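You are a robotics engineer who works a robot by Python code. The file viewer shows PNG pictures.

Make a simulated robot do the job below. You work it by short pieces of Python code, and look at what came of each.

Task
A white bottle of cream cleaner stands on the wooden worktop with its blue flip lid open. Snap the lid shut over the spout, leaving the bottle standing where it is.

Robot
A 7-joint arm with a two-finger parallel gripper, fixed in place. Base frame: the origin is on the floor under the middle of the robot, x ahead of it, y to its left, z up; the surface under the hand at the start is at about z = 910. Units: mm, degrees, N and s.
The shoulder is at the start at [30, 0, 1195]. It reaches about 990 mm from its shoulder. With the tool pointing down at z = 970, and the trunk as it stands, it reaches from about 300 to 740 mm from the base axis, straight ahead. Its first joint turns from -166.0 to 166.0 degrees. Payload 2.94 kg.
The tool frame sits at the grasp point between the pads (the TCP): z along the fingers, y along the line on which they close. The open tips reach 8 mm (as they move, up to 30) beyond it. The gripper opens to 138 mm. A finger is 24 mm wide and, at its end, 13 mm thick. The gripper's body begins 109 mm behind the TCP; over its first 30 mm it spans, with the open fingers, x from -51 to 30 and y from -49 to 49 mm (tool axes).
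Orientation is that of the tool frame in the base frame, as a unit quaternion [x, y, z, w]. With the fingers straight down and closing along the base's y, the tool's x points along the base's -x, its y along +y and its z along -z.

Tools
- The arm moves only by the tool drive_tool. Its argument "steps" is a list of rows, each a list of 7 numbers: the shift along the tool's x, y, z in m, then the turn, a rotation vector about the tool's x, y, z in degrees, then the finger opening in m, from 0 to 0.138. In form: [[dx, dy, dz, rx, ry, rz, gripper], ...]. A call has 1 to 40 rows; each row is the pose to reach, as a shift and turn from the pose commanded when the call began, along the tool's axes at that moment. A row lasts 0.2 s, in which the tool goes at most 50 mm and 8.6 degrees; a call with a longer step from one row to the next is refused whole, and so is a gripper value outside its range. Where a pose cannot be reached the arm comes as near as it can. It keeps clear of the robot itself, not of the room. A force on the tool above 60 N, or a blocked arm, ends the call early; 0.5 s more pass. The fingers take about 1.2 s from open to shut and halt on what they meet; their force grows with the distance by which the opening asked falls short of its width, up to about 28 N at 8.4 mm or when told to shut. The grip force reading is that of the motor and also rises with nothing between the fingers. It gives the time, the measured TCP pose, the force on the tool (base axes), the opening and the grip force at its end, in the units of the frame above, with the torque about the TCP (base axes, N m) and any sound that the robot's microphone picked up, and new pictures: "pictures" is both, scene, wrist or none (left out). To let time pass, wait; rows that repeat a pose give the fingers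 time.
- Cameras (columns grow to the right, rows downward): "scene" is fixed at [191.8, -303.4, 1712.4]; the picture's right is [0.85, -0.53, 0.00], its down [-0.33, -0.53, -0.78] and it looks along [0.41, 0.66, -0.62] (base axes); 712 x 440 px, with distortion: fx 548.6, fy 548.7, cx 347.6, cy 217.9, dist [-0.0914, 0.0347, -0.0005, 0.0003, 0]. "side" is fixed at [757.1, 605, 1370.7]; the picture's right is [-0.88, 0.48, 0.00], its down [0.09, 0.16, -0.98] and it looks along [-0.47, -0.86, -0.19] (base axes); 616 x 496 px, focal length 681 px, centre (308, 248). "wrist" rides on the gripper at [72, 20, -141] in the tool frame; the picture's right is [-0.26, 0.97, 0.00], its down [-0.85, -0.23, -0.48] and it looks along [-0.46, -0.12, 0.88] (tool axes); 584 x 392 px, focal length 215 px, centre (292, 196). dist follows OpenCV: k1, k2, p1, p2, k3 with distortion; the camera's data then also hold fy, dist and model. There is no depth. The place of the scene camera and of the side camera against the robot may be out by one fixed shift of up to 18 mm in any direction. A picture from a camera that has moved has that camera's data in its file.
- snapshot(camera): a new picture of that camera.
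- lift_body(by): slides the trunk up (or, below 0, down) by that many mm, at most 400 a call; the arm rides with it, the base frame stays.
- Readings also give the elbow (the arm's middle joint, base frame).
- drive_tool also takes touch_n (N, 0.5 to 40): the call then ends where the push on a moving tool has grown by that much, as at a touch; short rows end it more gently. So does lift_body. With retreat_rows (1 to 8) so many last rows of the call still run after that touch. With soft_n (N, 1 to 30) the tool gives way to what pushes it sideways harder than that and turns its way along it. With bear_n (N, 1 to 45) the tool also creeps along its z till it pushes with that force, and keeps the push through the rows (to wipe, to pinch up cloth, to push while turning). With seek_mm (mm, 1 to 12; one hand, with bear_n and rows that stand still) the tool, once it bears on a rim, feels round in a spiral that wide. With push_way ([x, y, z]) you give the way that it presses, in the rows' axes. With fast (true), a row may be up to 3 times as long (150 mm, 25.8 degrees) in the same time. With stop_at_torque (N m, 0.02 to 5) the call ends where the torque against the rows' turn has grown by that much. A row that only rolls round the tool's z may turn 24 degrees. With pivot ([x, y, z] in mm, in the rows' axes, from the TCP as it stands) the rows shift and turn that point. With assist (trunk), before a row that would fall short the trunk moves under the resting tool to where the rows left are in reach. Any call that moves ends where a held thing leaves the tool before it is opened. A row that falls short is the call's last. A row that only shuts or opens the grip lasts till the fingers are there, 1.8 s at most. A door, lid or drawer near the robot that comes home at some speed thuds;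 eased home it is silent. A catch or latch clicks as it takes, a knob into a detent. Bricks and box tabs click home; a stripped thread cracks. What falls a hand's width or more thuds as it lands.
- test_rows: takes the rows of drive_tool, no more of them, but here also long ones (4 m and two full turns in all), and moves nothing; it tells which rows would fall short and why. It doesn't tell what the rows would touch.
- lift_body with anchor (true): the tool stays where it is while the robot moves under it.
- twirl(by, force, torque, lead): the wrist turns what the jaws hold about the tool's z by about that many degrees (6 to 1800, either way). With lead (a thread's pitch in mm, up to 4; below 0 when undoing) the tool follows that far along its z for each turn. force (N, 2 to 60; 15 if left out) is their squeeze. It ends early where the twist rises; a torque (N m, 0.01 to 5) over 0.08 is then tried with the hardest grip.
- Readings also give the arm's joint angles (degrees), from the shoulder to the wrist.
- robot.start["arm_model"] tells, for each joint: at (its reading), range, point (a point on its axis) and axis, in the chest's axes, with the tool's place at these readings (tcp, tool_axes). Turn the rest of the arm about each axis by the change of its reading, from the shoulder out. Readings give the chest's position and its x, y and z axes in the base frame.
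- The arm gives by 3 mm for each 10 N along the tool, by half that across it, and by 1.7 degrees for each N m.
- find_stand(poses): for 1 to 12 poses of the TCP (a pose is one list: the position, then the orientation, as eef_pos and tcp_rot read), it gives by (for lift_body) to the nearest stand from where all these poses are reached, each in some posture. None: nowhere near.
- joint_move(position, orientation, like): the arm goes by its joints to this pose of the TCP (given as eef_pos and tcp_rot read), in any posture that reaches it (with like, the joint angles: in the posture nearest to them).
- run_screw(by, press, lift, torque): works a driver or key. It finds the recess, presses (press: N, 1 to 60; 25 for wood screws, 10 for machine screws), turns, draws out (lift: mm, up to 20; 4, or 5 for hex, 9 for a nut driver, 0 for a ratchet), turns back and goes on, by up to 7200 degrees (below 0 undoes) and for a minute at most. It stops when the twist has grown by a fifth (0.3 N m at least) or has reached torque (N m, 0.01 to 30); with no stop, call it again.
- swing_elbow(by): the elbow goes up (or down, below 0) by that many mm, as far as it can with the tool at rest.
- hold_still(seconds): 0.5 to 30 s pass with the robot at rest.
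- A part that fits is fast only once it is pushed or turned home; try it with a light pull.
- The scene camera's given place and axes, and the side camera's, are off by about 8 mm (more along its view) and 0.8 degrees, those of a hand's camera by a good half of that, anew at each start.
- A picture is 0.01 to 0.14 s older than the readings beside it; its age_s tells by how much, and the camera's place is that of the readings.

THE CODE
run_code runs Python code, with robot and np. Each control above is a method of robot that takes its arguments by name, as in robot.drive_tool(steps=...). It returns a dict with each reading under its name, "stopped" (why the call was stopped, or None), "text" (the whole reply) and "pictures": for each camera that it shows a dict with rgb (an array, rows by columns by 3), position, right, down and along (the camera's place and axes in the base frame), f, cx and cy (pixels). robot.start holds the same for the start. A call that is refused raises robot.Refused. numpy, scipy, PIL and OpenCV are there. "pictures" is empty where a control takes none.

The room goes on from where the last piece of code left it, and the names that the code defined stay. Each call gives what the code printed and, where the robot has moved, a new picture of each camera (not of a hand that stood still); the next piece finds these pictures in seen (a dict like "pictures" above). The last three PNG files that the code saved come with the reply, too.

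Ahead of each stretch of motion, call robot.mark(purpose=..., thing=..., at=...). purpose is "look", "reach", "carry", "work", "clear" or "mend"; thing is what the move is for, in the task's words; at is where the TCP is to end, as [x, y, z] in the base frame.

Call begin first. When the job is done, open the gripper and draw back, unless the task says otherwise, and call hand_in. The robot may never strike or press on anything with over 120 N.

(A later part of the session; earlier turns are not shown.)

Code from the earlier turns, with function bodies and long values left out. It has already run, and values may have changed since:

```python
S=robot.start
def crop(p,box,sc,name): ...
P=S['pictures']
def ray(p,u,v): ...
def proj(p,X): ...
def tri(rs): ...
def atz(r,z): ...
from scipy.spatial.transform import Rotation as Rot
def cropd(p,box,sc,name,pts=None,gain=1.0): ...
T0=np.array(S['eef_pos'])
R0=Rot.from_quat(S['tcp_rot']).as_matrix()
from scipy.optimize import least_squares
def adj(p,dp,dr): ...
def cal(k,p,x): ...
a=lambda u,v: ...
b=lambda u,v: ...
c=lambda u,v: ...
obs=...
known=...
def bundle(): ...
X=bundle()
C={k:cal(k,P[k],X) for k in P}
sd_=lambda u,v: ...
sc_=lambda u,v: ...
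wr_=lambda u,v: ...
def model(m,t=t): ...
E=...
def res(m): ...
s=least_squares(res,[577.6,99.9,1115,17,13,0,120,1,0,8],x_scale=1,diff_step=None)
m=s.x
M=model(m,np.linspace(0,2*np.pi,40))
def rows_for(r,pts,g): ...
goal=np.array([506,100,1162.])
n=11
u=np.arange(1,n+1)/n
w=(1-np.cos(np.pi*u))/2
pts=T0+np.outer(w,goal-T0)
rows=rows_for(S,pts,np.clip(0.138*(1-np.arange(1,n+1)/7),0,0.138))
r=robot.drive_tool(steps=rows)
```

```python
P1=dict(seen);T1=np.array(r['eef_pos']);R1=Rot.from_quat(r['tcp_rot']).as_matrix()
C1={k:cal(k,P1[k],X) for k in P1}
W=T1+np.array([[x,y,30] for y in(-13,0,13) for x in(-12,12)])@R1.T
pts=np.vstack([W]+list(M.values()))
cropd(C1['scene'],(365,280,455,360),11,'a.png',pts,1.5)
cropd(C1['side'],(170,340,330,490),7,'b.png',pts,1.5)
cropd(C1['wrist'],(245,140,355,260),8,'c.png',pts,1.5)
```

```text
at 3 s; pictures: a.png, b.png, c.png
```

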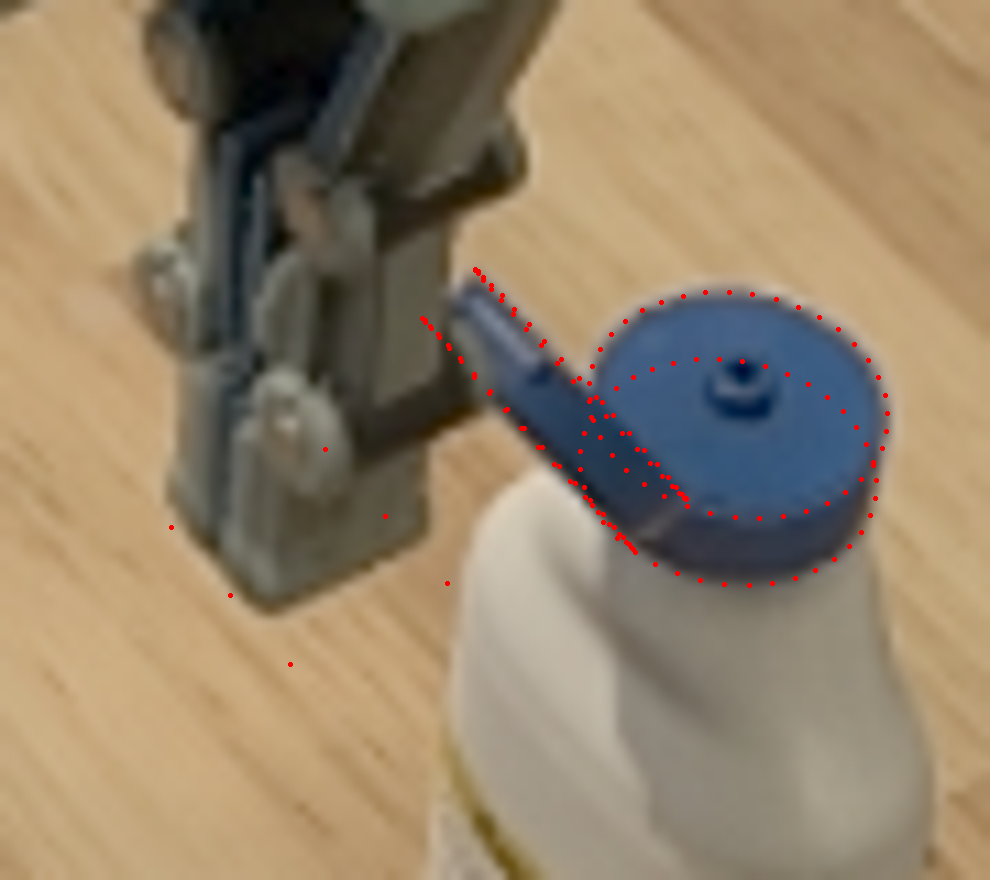

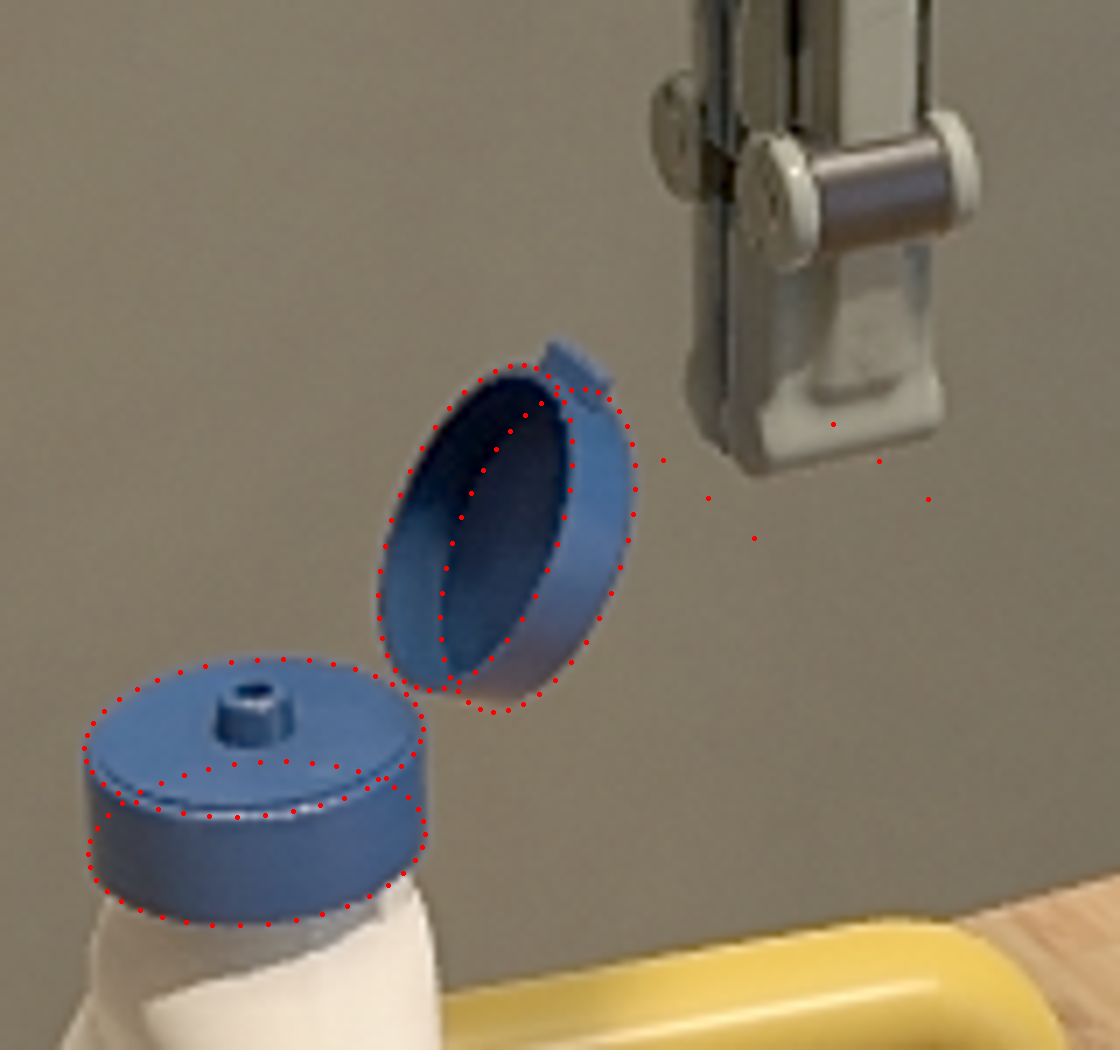

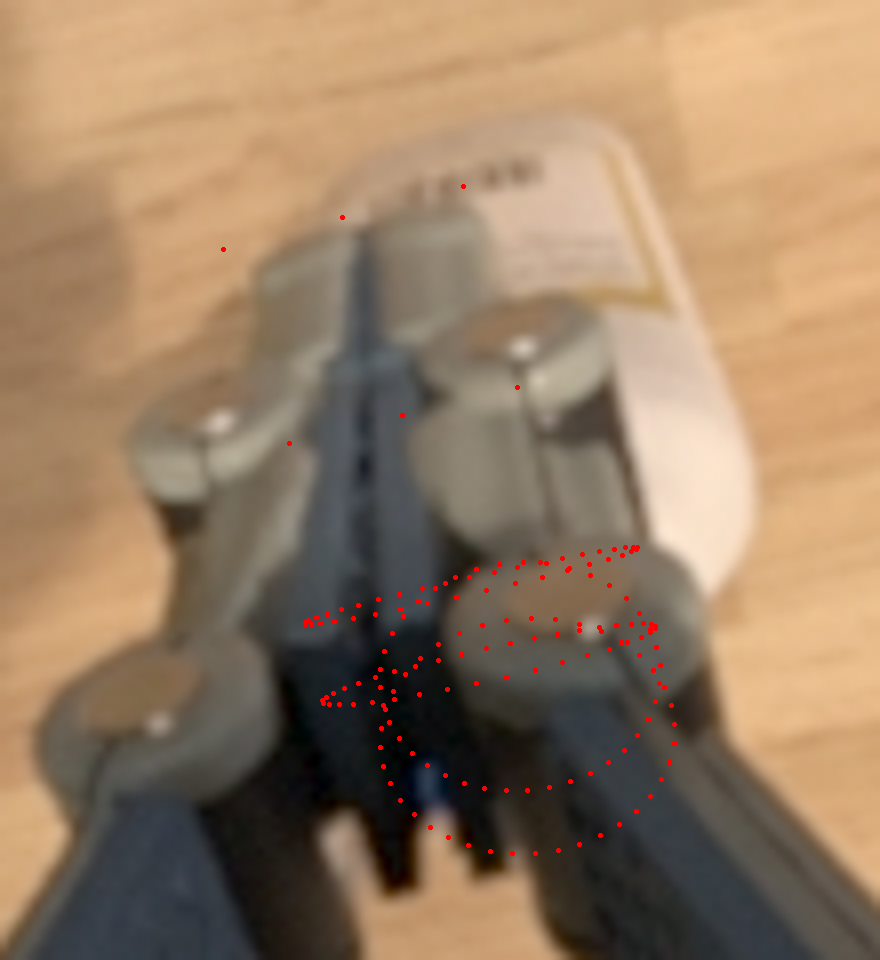

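```python
o1=ray(C1['side'],170+728/7,340+455/7);o2=ray(C1['scene'],365+218/11,280+556/11);o3=ray(C1['wrist'],245+367/8,140+226/8)
e=np.array([12,0,0.])
print(tri([(o1[0]-e,o1[1]),(o2[0]+e,o2[1])]),tri([(o1[0]-e,o1[1]),(o2[0]+e,o2[1]),(o3[0]+e,o3[1])]),T1)
obs['sponge'].append(('wrist',P1,(348.3,58.0)));obs['drain'].append(('wrist',P1,(528,97.5)))
k0=list(known)
for L in (23,24,25,26):
    known=k0+[('side',P1,T1,R1,(-12,0,L),(170+728/7,340+455/7)),('scene',P1,T1,R1,(12,0,L),(365+218/11,280+556/11)),('wrist',P1,T1,R1,(12,0,L),(245+367/8,140+226/8))]
    import io,contextlib
    f=io.StringIO()
    with contextlib.redirect_stdout(f): Xn=bundle()
    print(L,f.getvalue()[:6],Xn[21:28].round(1))
```

```text
(array([ 504.2,  100.4, 1137.6]), [0.4, 0.4]) (array([ 504.5,  100.9, 1137.6]), [0.5, 0.6, 0.5]) [ 505.5   98.4 1161.3]
23 28.613 [-1.0000e-01  5.7840e+02  9.9400e+01  1.1217e+03  5.3590e+02  9.9700e+01
  1.1546e+03]
24 27.776 [-1.0000e-01  5.7860e+02  9.9500e+01  1.1209e+03  5.3610e+02  9.9800e+01
  1.1540e+03]
25 27.437 [-1.0000e-01  5.7890e+02  9.9700e+01  1.1201e+03  5.3630e+02  1.0000e+02
  1.1533e+03]
26 27.590 [-2.0000e-01  5.7920e+02  9.9900e+01  1.1193e+03  5.3650e+02  1.0010e+02
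  1.1527e+03]
at 3 s; pictures: none, as the robot has not moved
```

```python
off=np.array([10.8,-23.7]);Y=98.6
def tcp(E): return [E[0]-off[0],Y,E[1]-off[1]]
H=np.array([557.7,1117.]);d=7.2
def arc(a,s): a=np.radians(a); return H+s*np.array([np.cos(a),np.sin(a)])+d*np.array([-np.sin(a),np.cos(a)])
Es=[(519.5,1137.6),(524,1137.6),(528,1138),(531.5,1139.5),(534.5,1142),(537.5,1144.3),(540.7,1146.2),(544,1147.8),(547.3,1149.1),arc(90,33),arc(82,32.6),arc(75,32.2)]
pts=[tcp(e) for e in Es]
robot.mark(purpose='work',thing='blue flip lid of the cream cleaner bottle',at=[float(v) for v in pts[-1]])
r=robot.drive_tool(steps=rows_for(r,pts,0),touch_n=3)
print(r['text'])
def look():
    Q={k:cal(k,robot.snapshot(camera=k)['pictures'][k],X) for k in('scene','side')}
    pp=np.vstack([M['top'],M['bot']])
    cropd(Q['scene'],(375,275,475,420),7,'a.png',pp,1.5)
    cropd(Q['side'],(155,366,295,496),8,'b.png',pp,1.5)
    return Q
Q=look()
```

```text
t: 5.5
eef_pos: [548.5, 99.3, 1173.4]
tcp_rot: [-0.001, 1.0, 0.001, 0.001]
ft_force: [0.1, -0.9, -1.2]
ft_torque: [0.01, 0.01, -0.01]
gripper_width: 0.0
grasp_force: 21.9
joint angles: [-11.5, 24.9, -0.9, 80.8, 0.3, 74.3, 10.6]
elbow: [208.7, 36.7, 1508.6]
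joints allow a turn about the tool's z of: [200.0, -220.0]
trunk travel left (down, up): [-415.0, 38.0]
chest position: [0.6, -0.2, 1194.9]
chest axes: [[1.0, 0.0, 0.0001], [0.0, 1.0, 0.0], [-0.0001, 0.0, 1.0]]
at 6 s; pictures: scene, wrist, side, a.png, b.png
```

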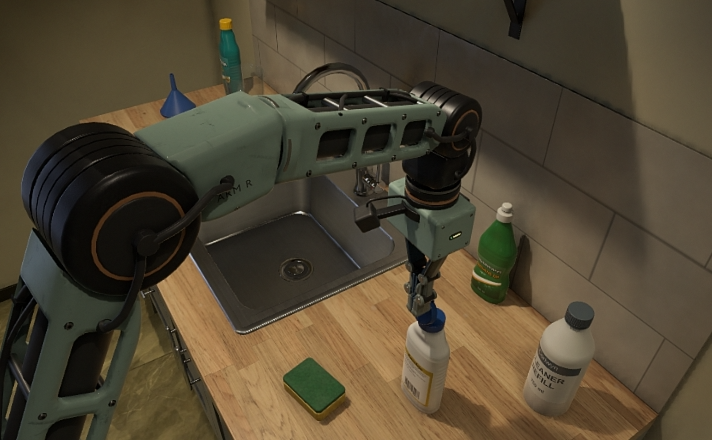

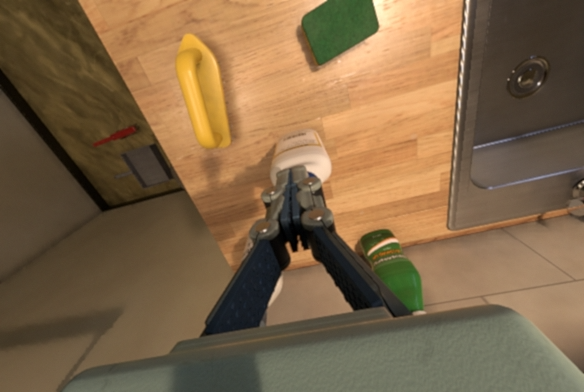

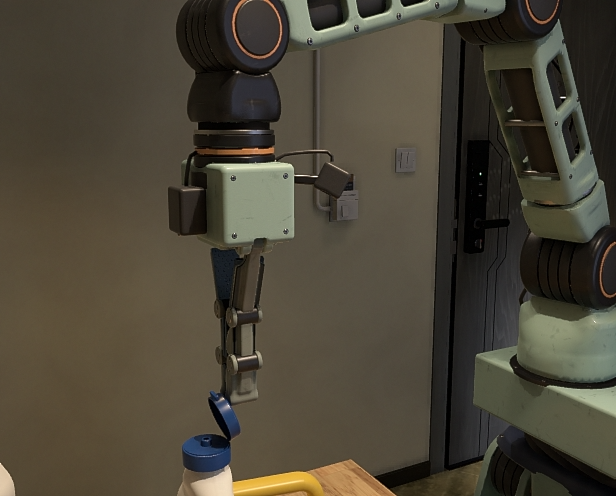

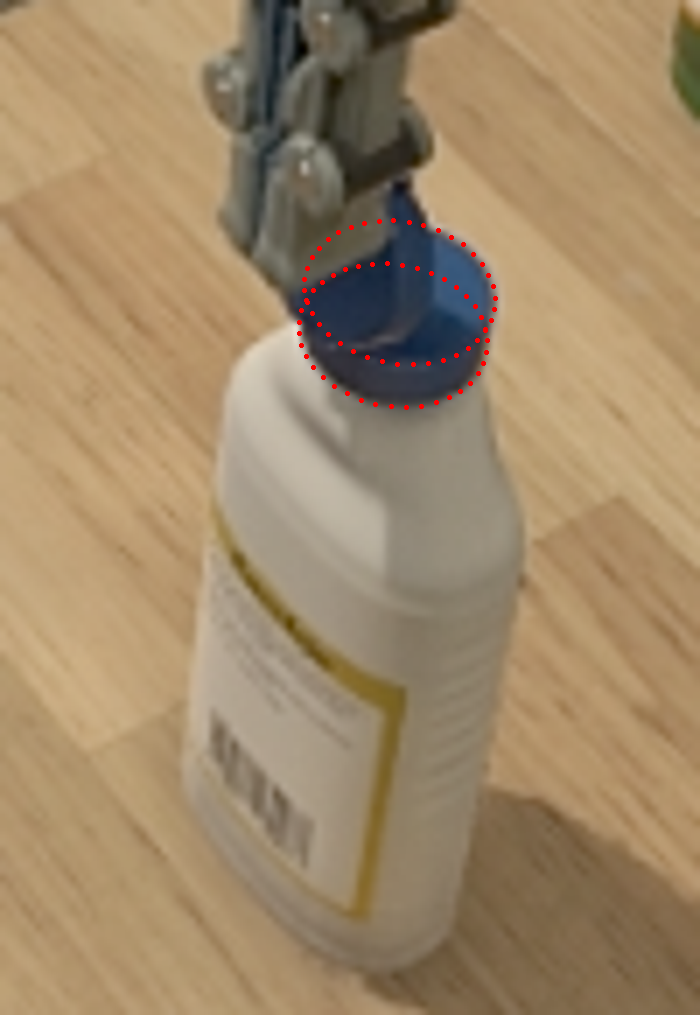

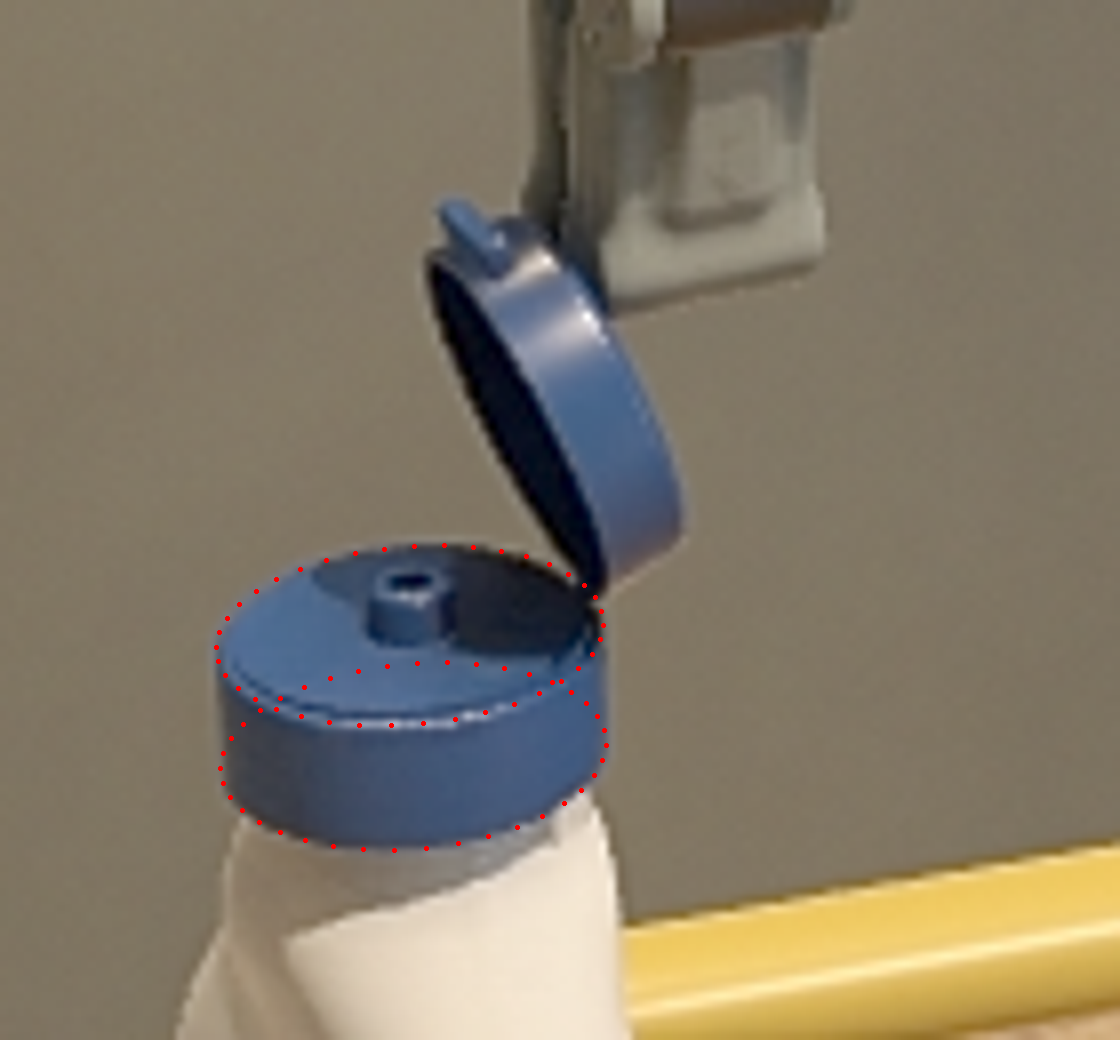

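```python
Es=[arc(a,s) for a,s in[(68,31.8),(61,31.4),(54,31),(47,30.6),(40,30.2),(33,29.8),(26,29.5),(19,29.2)]]+[(584.3,1130.5),(584.8,1128.3),(584.8,1126.5),(584.8,1125),(584.8,1123.5),(584.8,1122)]
pts=[tcp(e) for e in Es];print(np.round(pts,1))
robot.mark(purpose='work',thing='blue flip lid of the cream cleaner bottle',at=[float(v) for v in pts[-1]])
r=robot.drive_tool(steps=rows_for(r,pts,0),touch_n=4)
print(r['text'])
Q=look()
```

```text
[[ 552.1   98.6 1172.9]
 [ 555.8   98.6 1171.7]
 [ 559.3   98.6 1170. ]
 [ 562.5   98.6 1168. ]
 [ 565.4   98.6 1165.6]
 [ 568.    98.6 1163. ]
 [ 570.3   98.6 1160.1]
 [ 572.2   98.6 1157. ]
 [ 573.5   98.6 1154.2]
 [ 574.    98.6 1152. ]
 [ 574.    98.6 1150.2]
 [ 574.    98.6 1148.7]
 [ 574.    98.6 1147.2]
 [ 574.    98.6 1145.7]]
t: 8.8
eef_pos: [573.1, 98.7, 1151.8]
tcp_rot: [0.0, 1.0, 0.0, 0.002]
ft_force: [-0.4, -0.1, 0.8]
ft_torque: [0.03, 0.04, -0.01]
gripper_width: 0.0
grasp_force: 21.4
joint angles: [-11.0, 29.6, -0.9, 77.1, 0.4, 73.2, 10.1]
elbow: [234.8, 41.1, 1492.1]
joints allow a turn about the tool's z of: [190.0, -210.0]
trunk travel left (down, up): [-415.0, 38.0]
chest position: [0.6, -0.2, 1194.8]
chest axes: [[1.0, 0.0, 0.0001], [0.0, 1.0, 0.0], [-0.0001, 0.0, 1.0]]
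heard: click
stopped in row 13: the force on the tool changed by as much as was asked; the commanded pose now lies on the row's line, as far along as the tool got
at 9 s; pictures: scene, wrist, side, a.png, b.png
```

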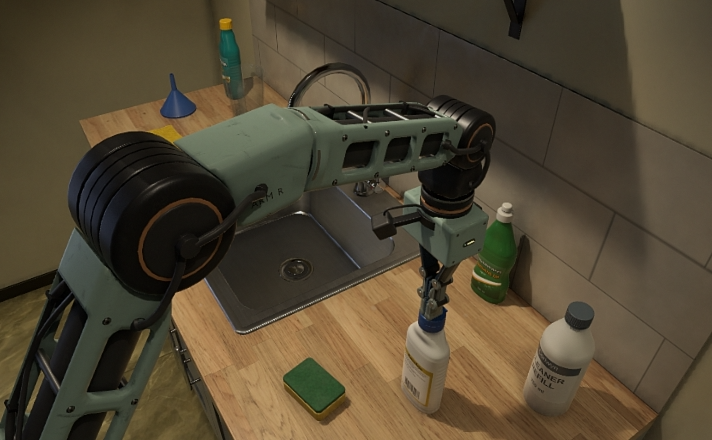

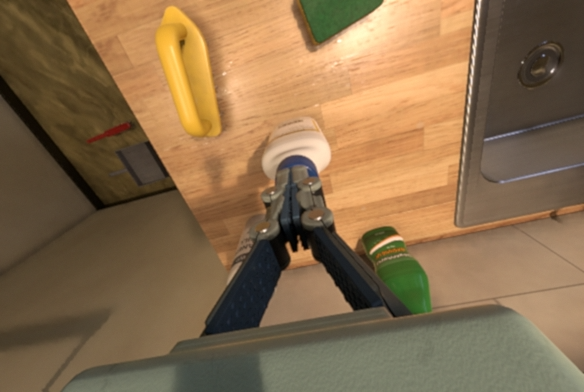

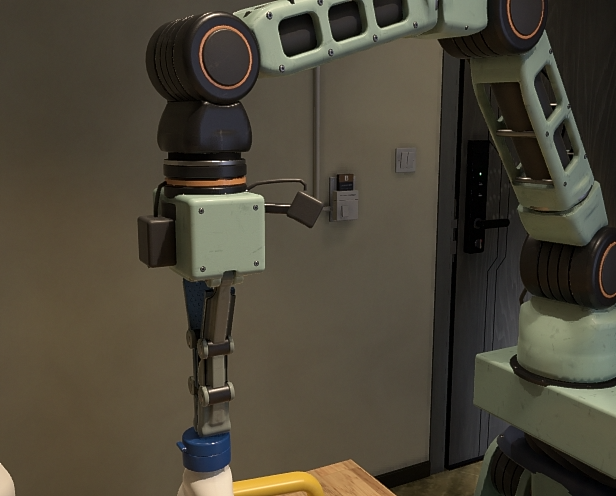

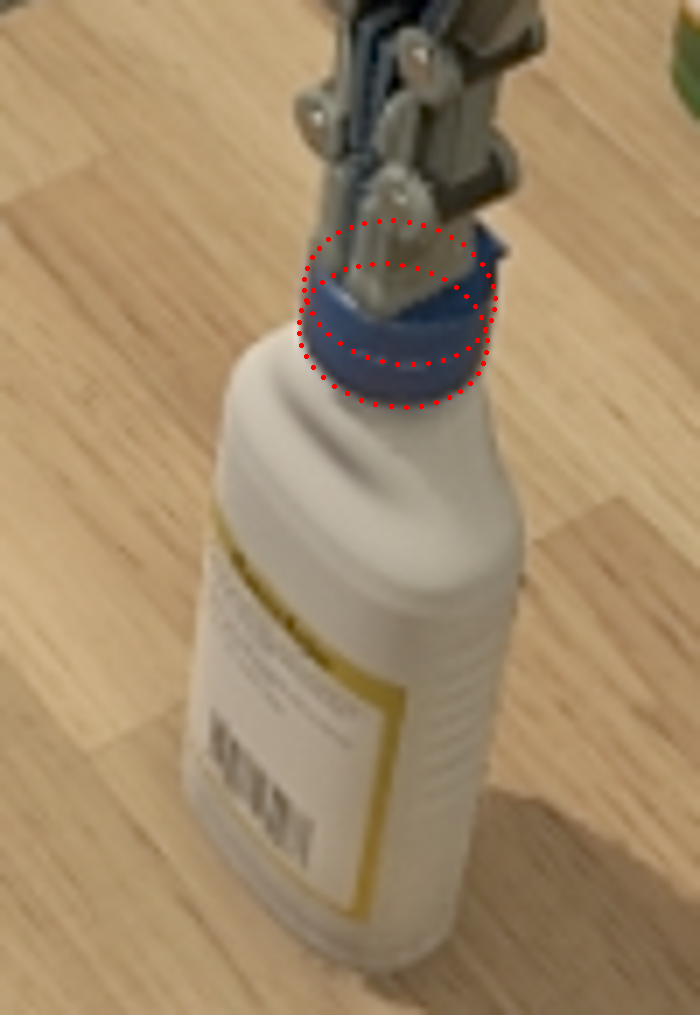

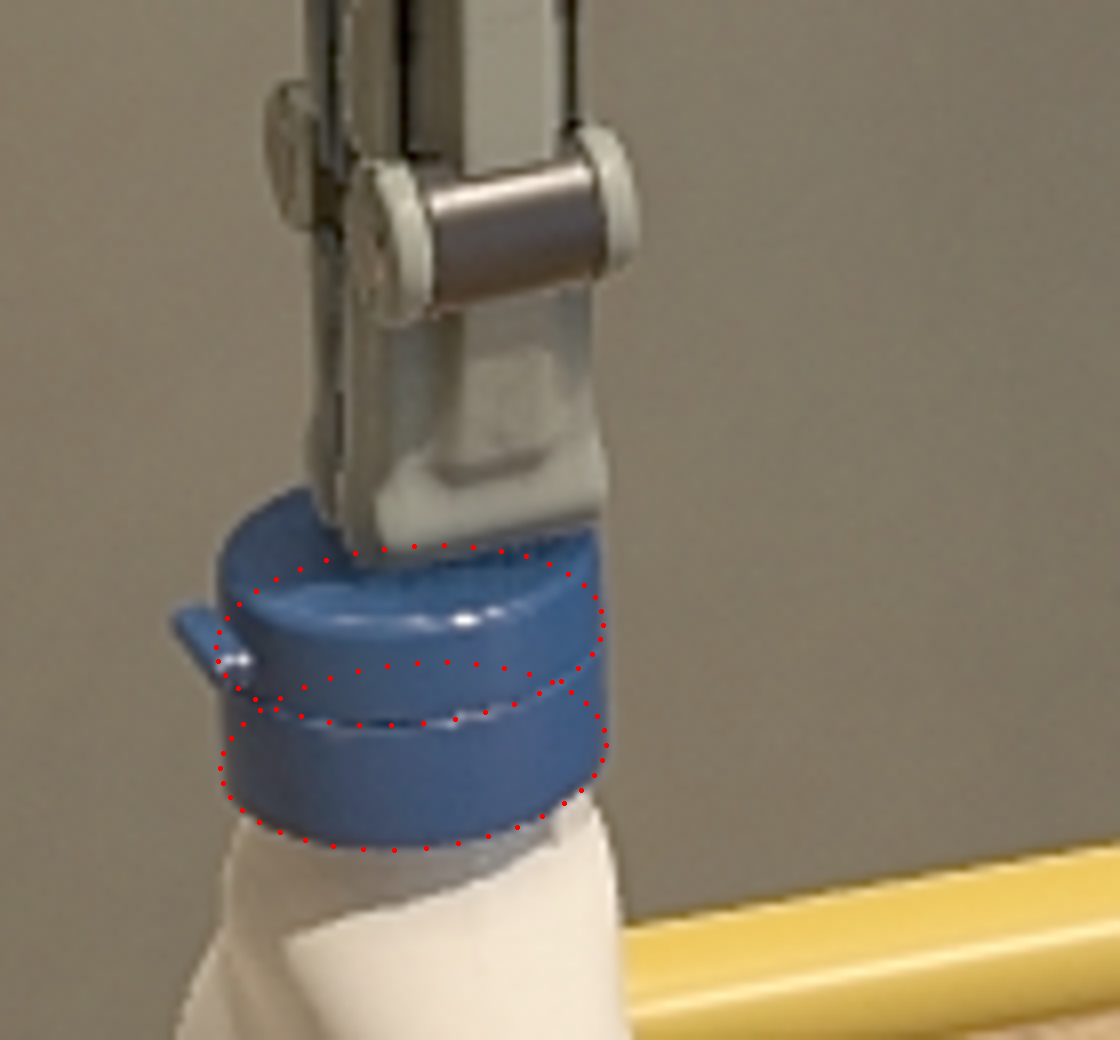

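```python
def avg(k,n=5):
    ps=[robot.snapshot(camera=k)['pictures'][k] for _ in range(n)]
    q=cal(k,ps[0],X);q['rgb']=np.mean([p['rgb'] for p in ps],0);return q
q=avg('side',3)
cropd(q,(170,415,240,480),15,'a.png',None,1.6)
m2=m.copy();m2[6]=0;M2=model(m2,np.linspace(0,2*np.pi,40))
cropd(q,(170,415,240,480),15,'b.png',M2['lid'],1.6)
```

```text
at 9 s; pictures: a.png, b.png
```

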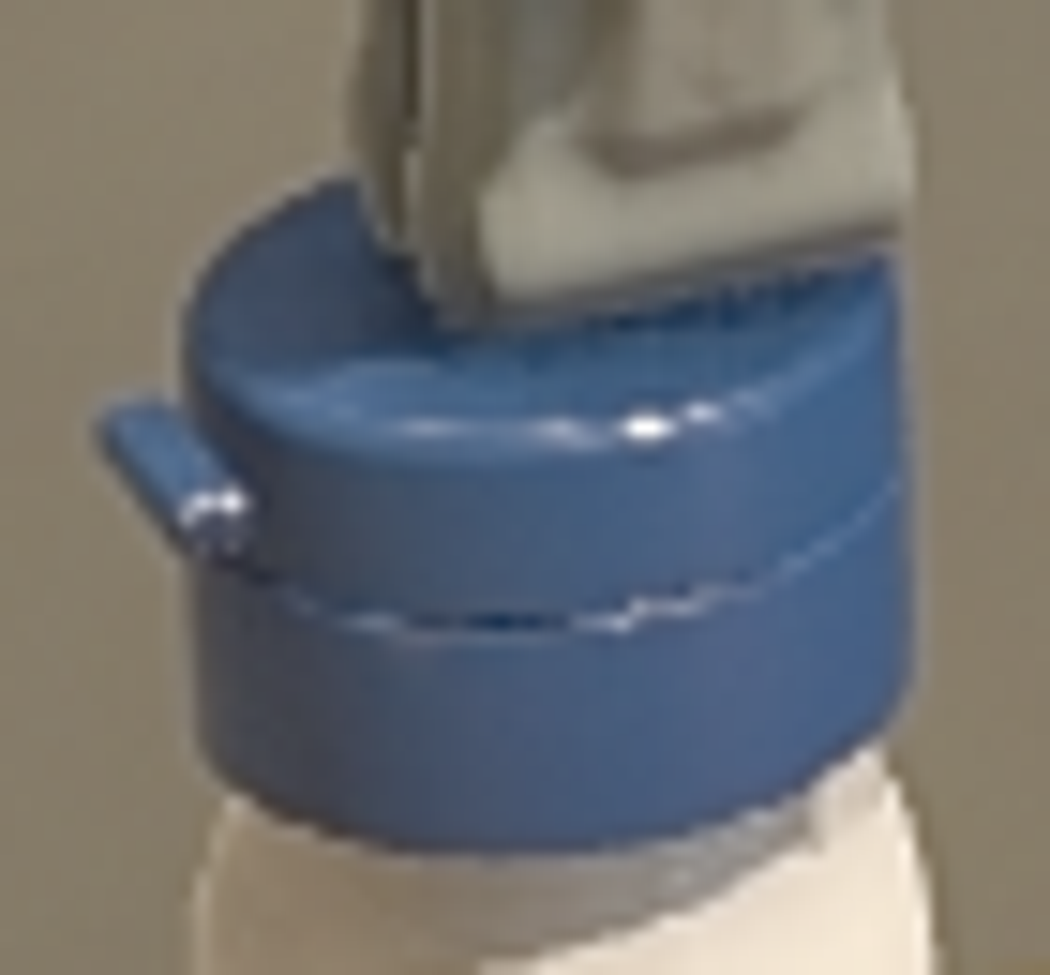

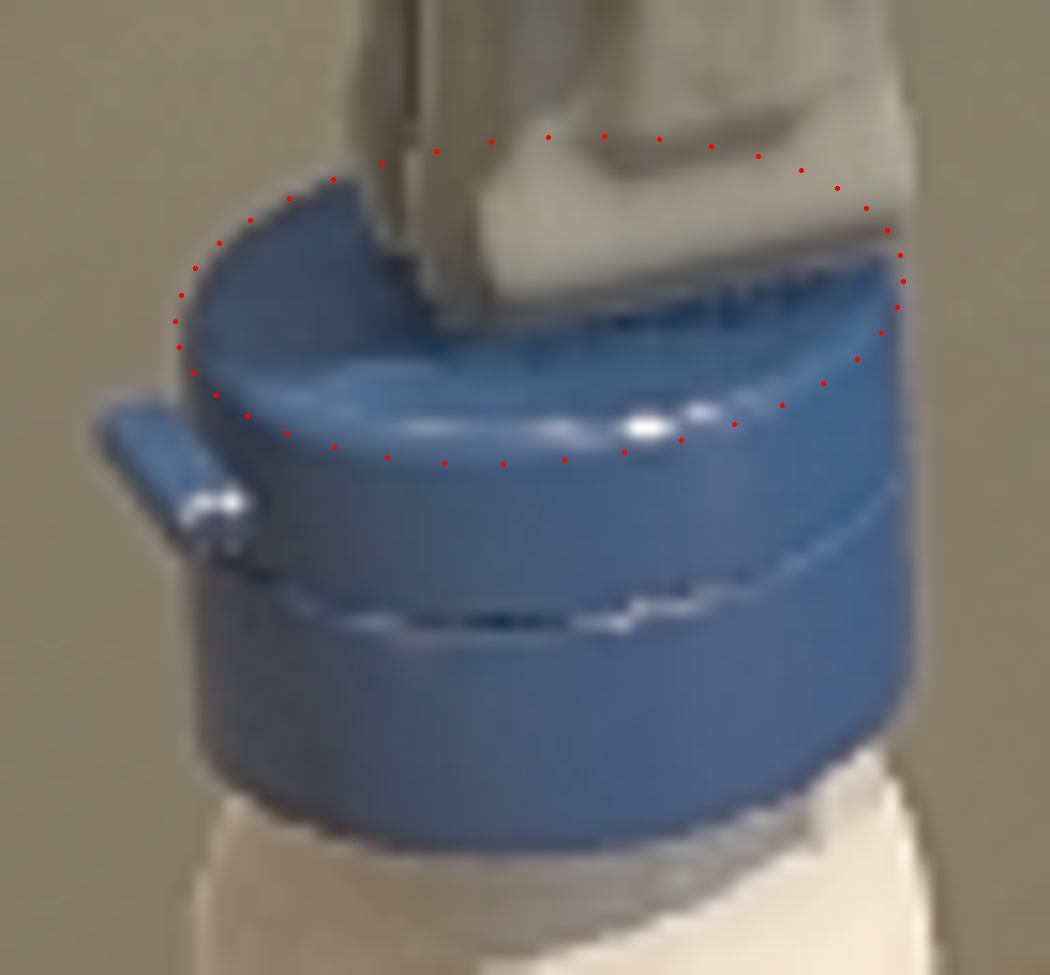

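```python
T=np.array(r['eef_pos'])
D=np.array([[0,0,5],[-1,0,17],[-7,0,36],[-19,0,58],[-35,0,78],[-51,0,92],[-62,0,99],[-66,0,101.]])
pts=T+D
robot.mark(purpose='clear',thing='blue flip lid of the cream cleaner bottle',at=pts[-1].tolist())
r=robot.drive_tool(steps=rows_for(r,pts,[0,0,0.023,0.046,0.069,0.092,0.115,0.138]))
print(r['text'])
Q=look()
cropd(Q['side'],(170,415,240,480),15,'b.png',None,1.6)
```

```text
t: 10.9
eef_pos: [510.0, 98.6, 1253.1]
tcp_rot: [0.0, 1.0, 0.0, 0.001]
ft_force: [-0.5, 0.1, 0.4]
ft_torque: [0.01, -0.02, -0.01]
gripper_width: 137.8
grasp_force: 0.0
joint angles: [-12.0, 16.9, -0.5, 79.4, 0.1, 83.5, 11.5]
elbow: [165.3, 27.5, 1530.1]
joints allow a turn about the tool's z of: [170.0, -190.0]
trunk travel left (down, up): [-415.0, 38.0]
chest position: [0.5, -0.2, 1194.9]
chest axes: [[1.0, 0.0, 0.0002], [0.0, 1.0, 0.0], [-0.0002, 0.0, 1.0]]
at 11 s; pictures: scene, wrist, side, a.png, b.png
```

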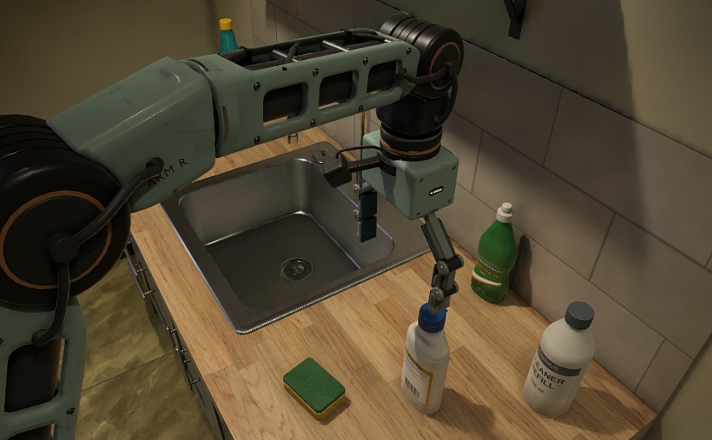

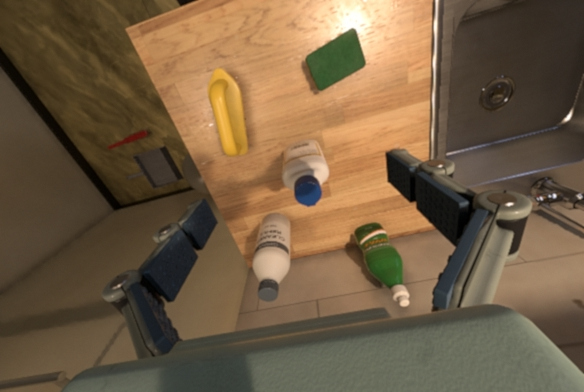

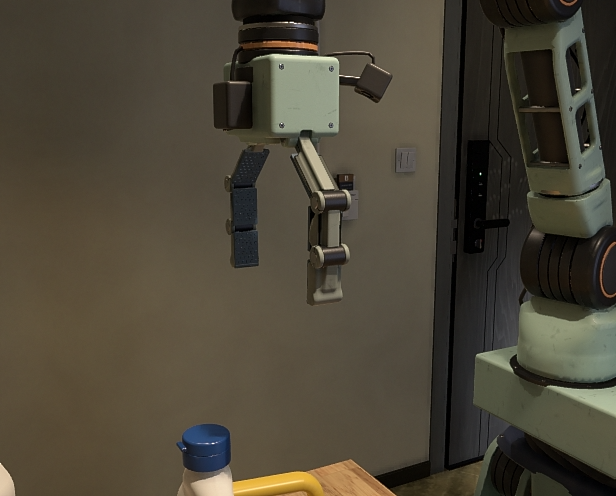

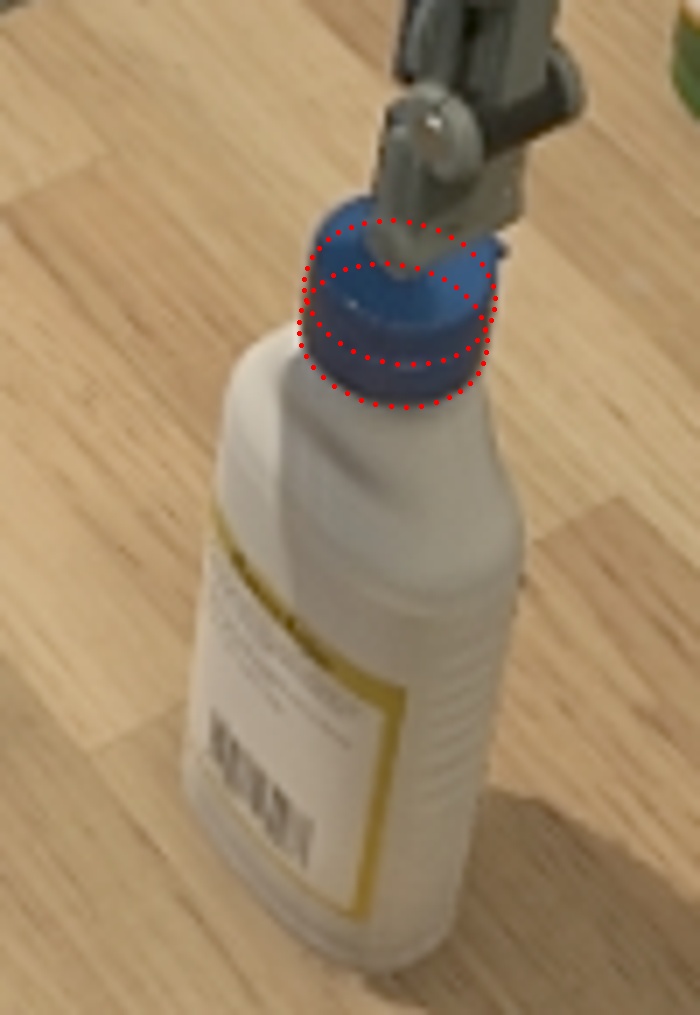

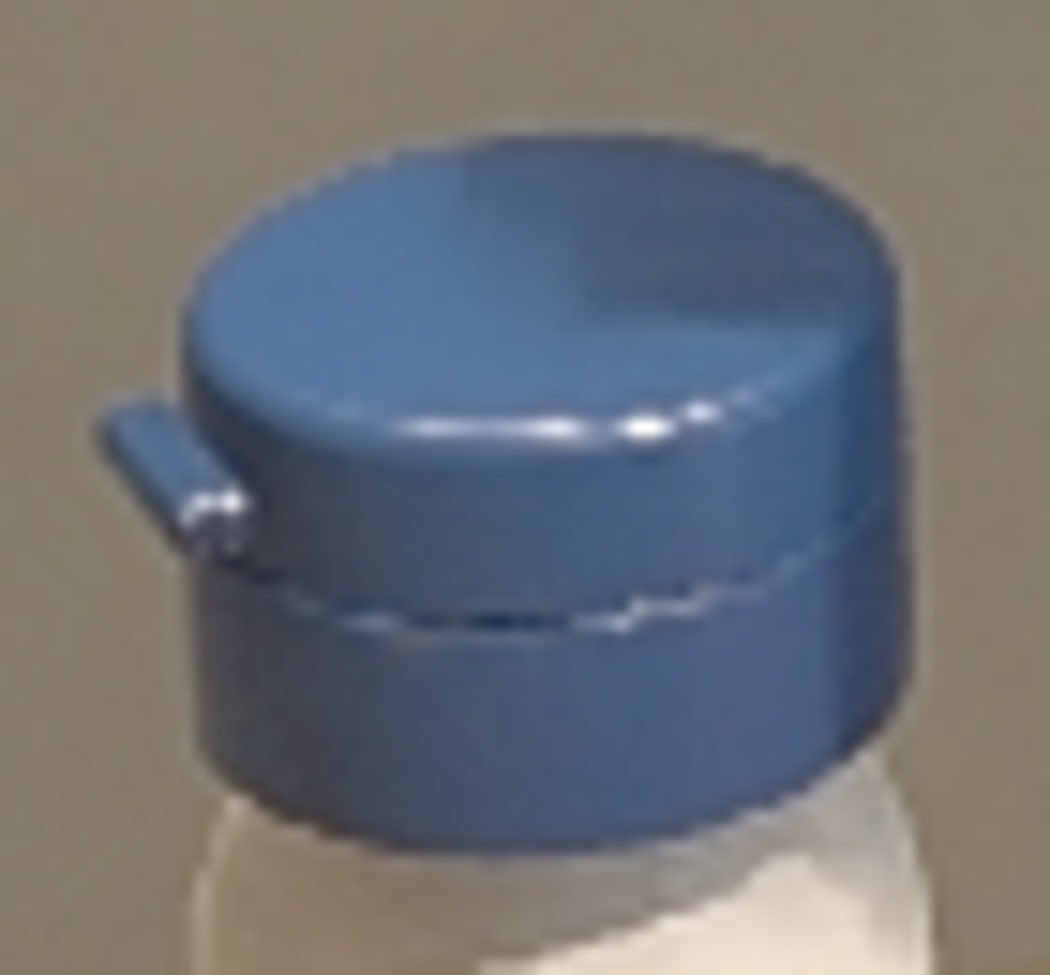

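Request:
hand_in()

```text
Handed in.
```

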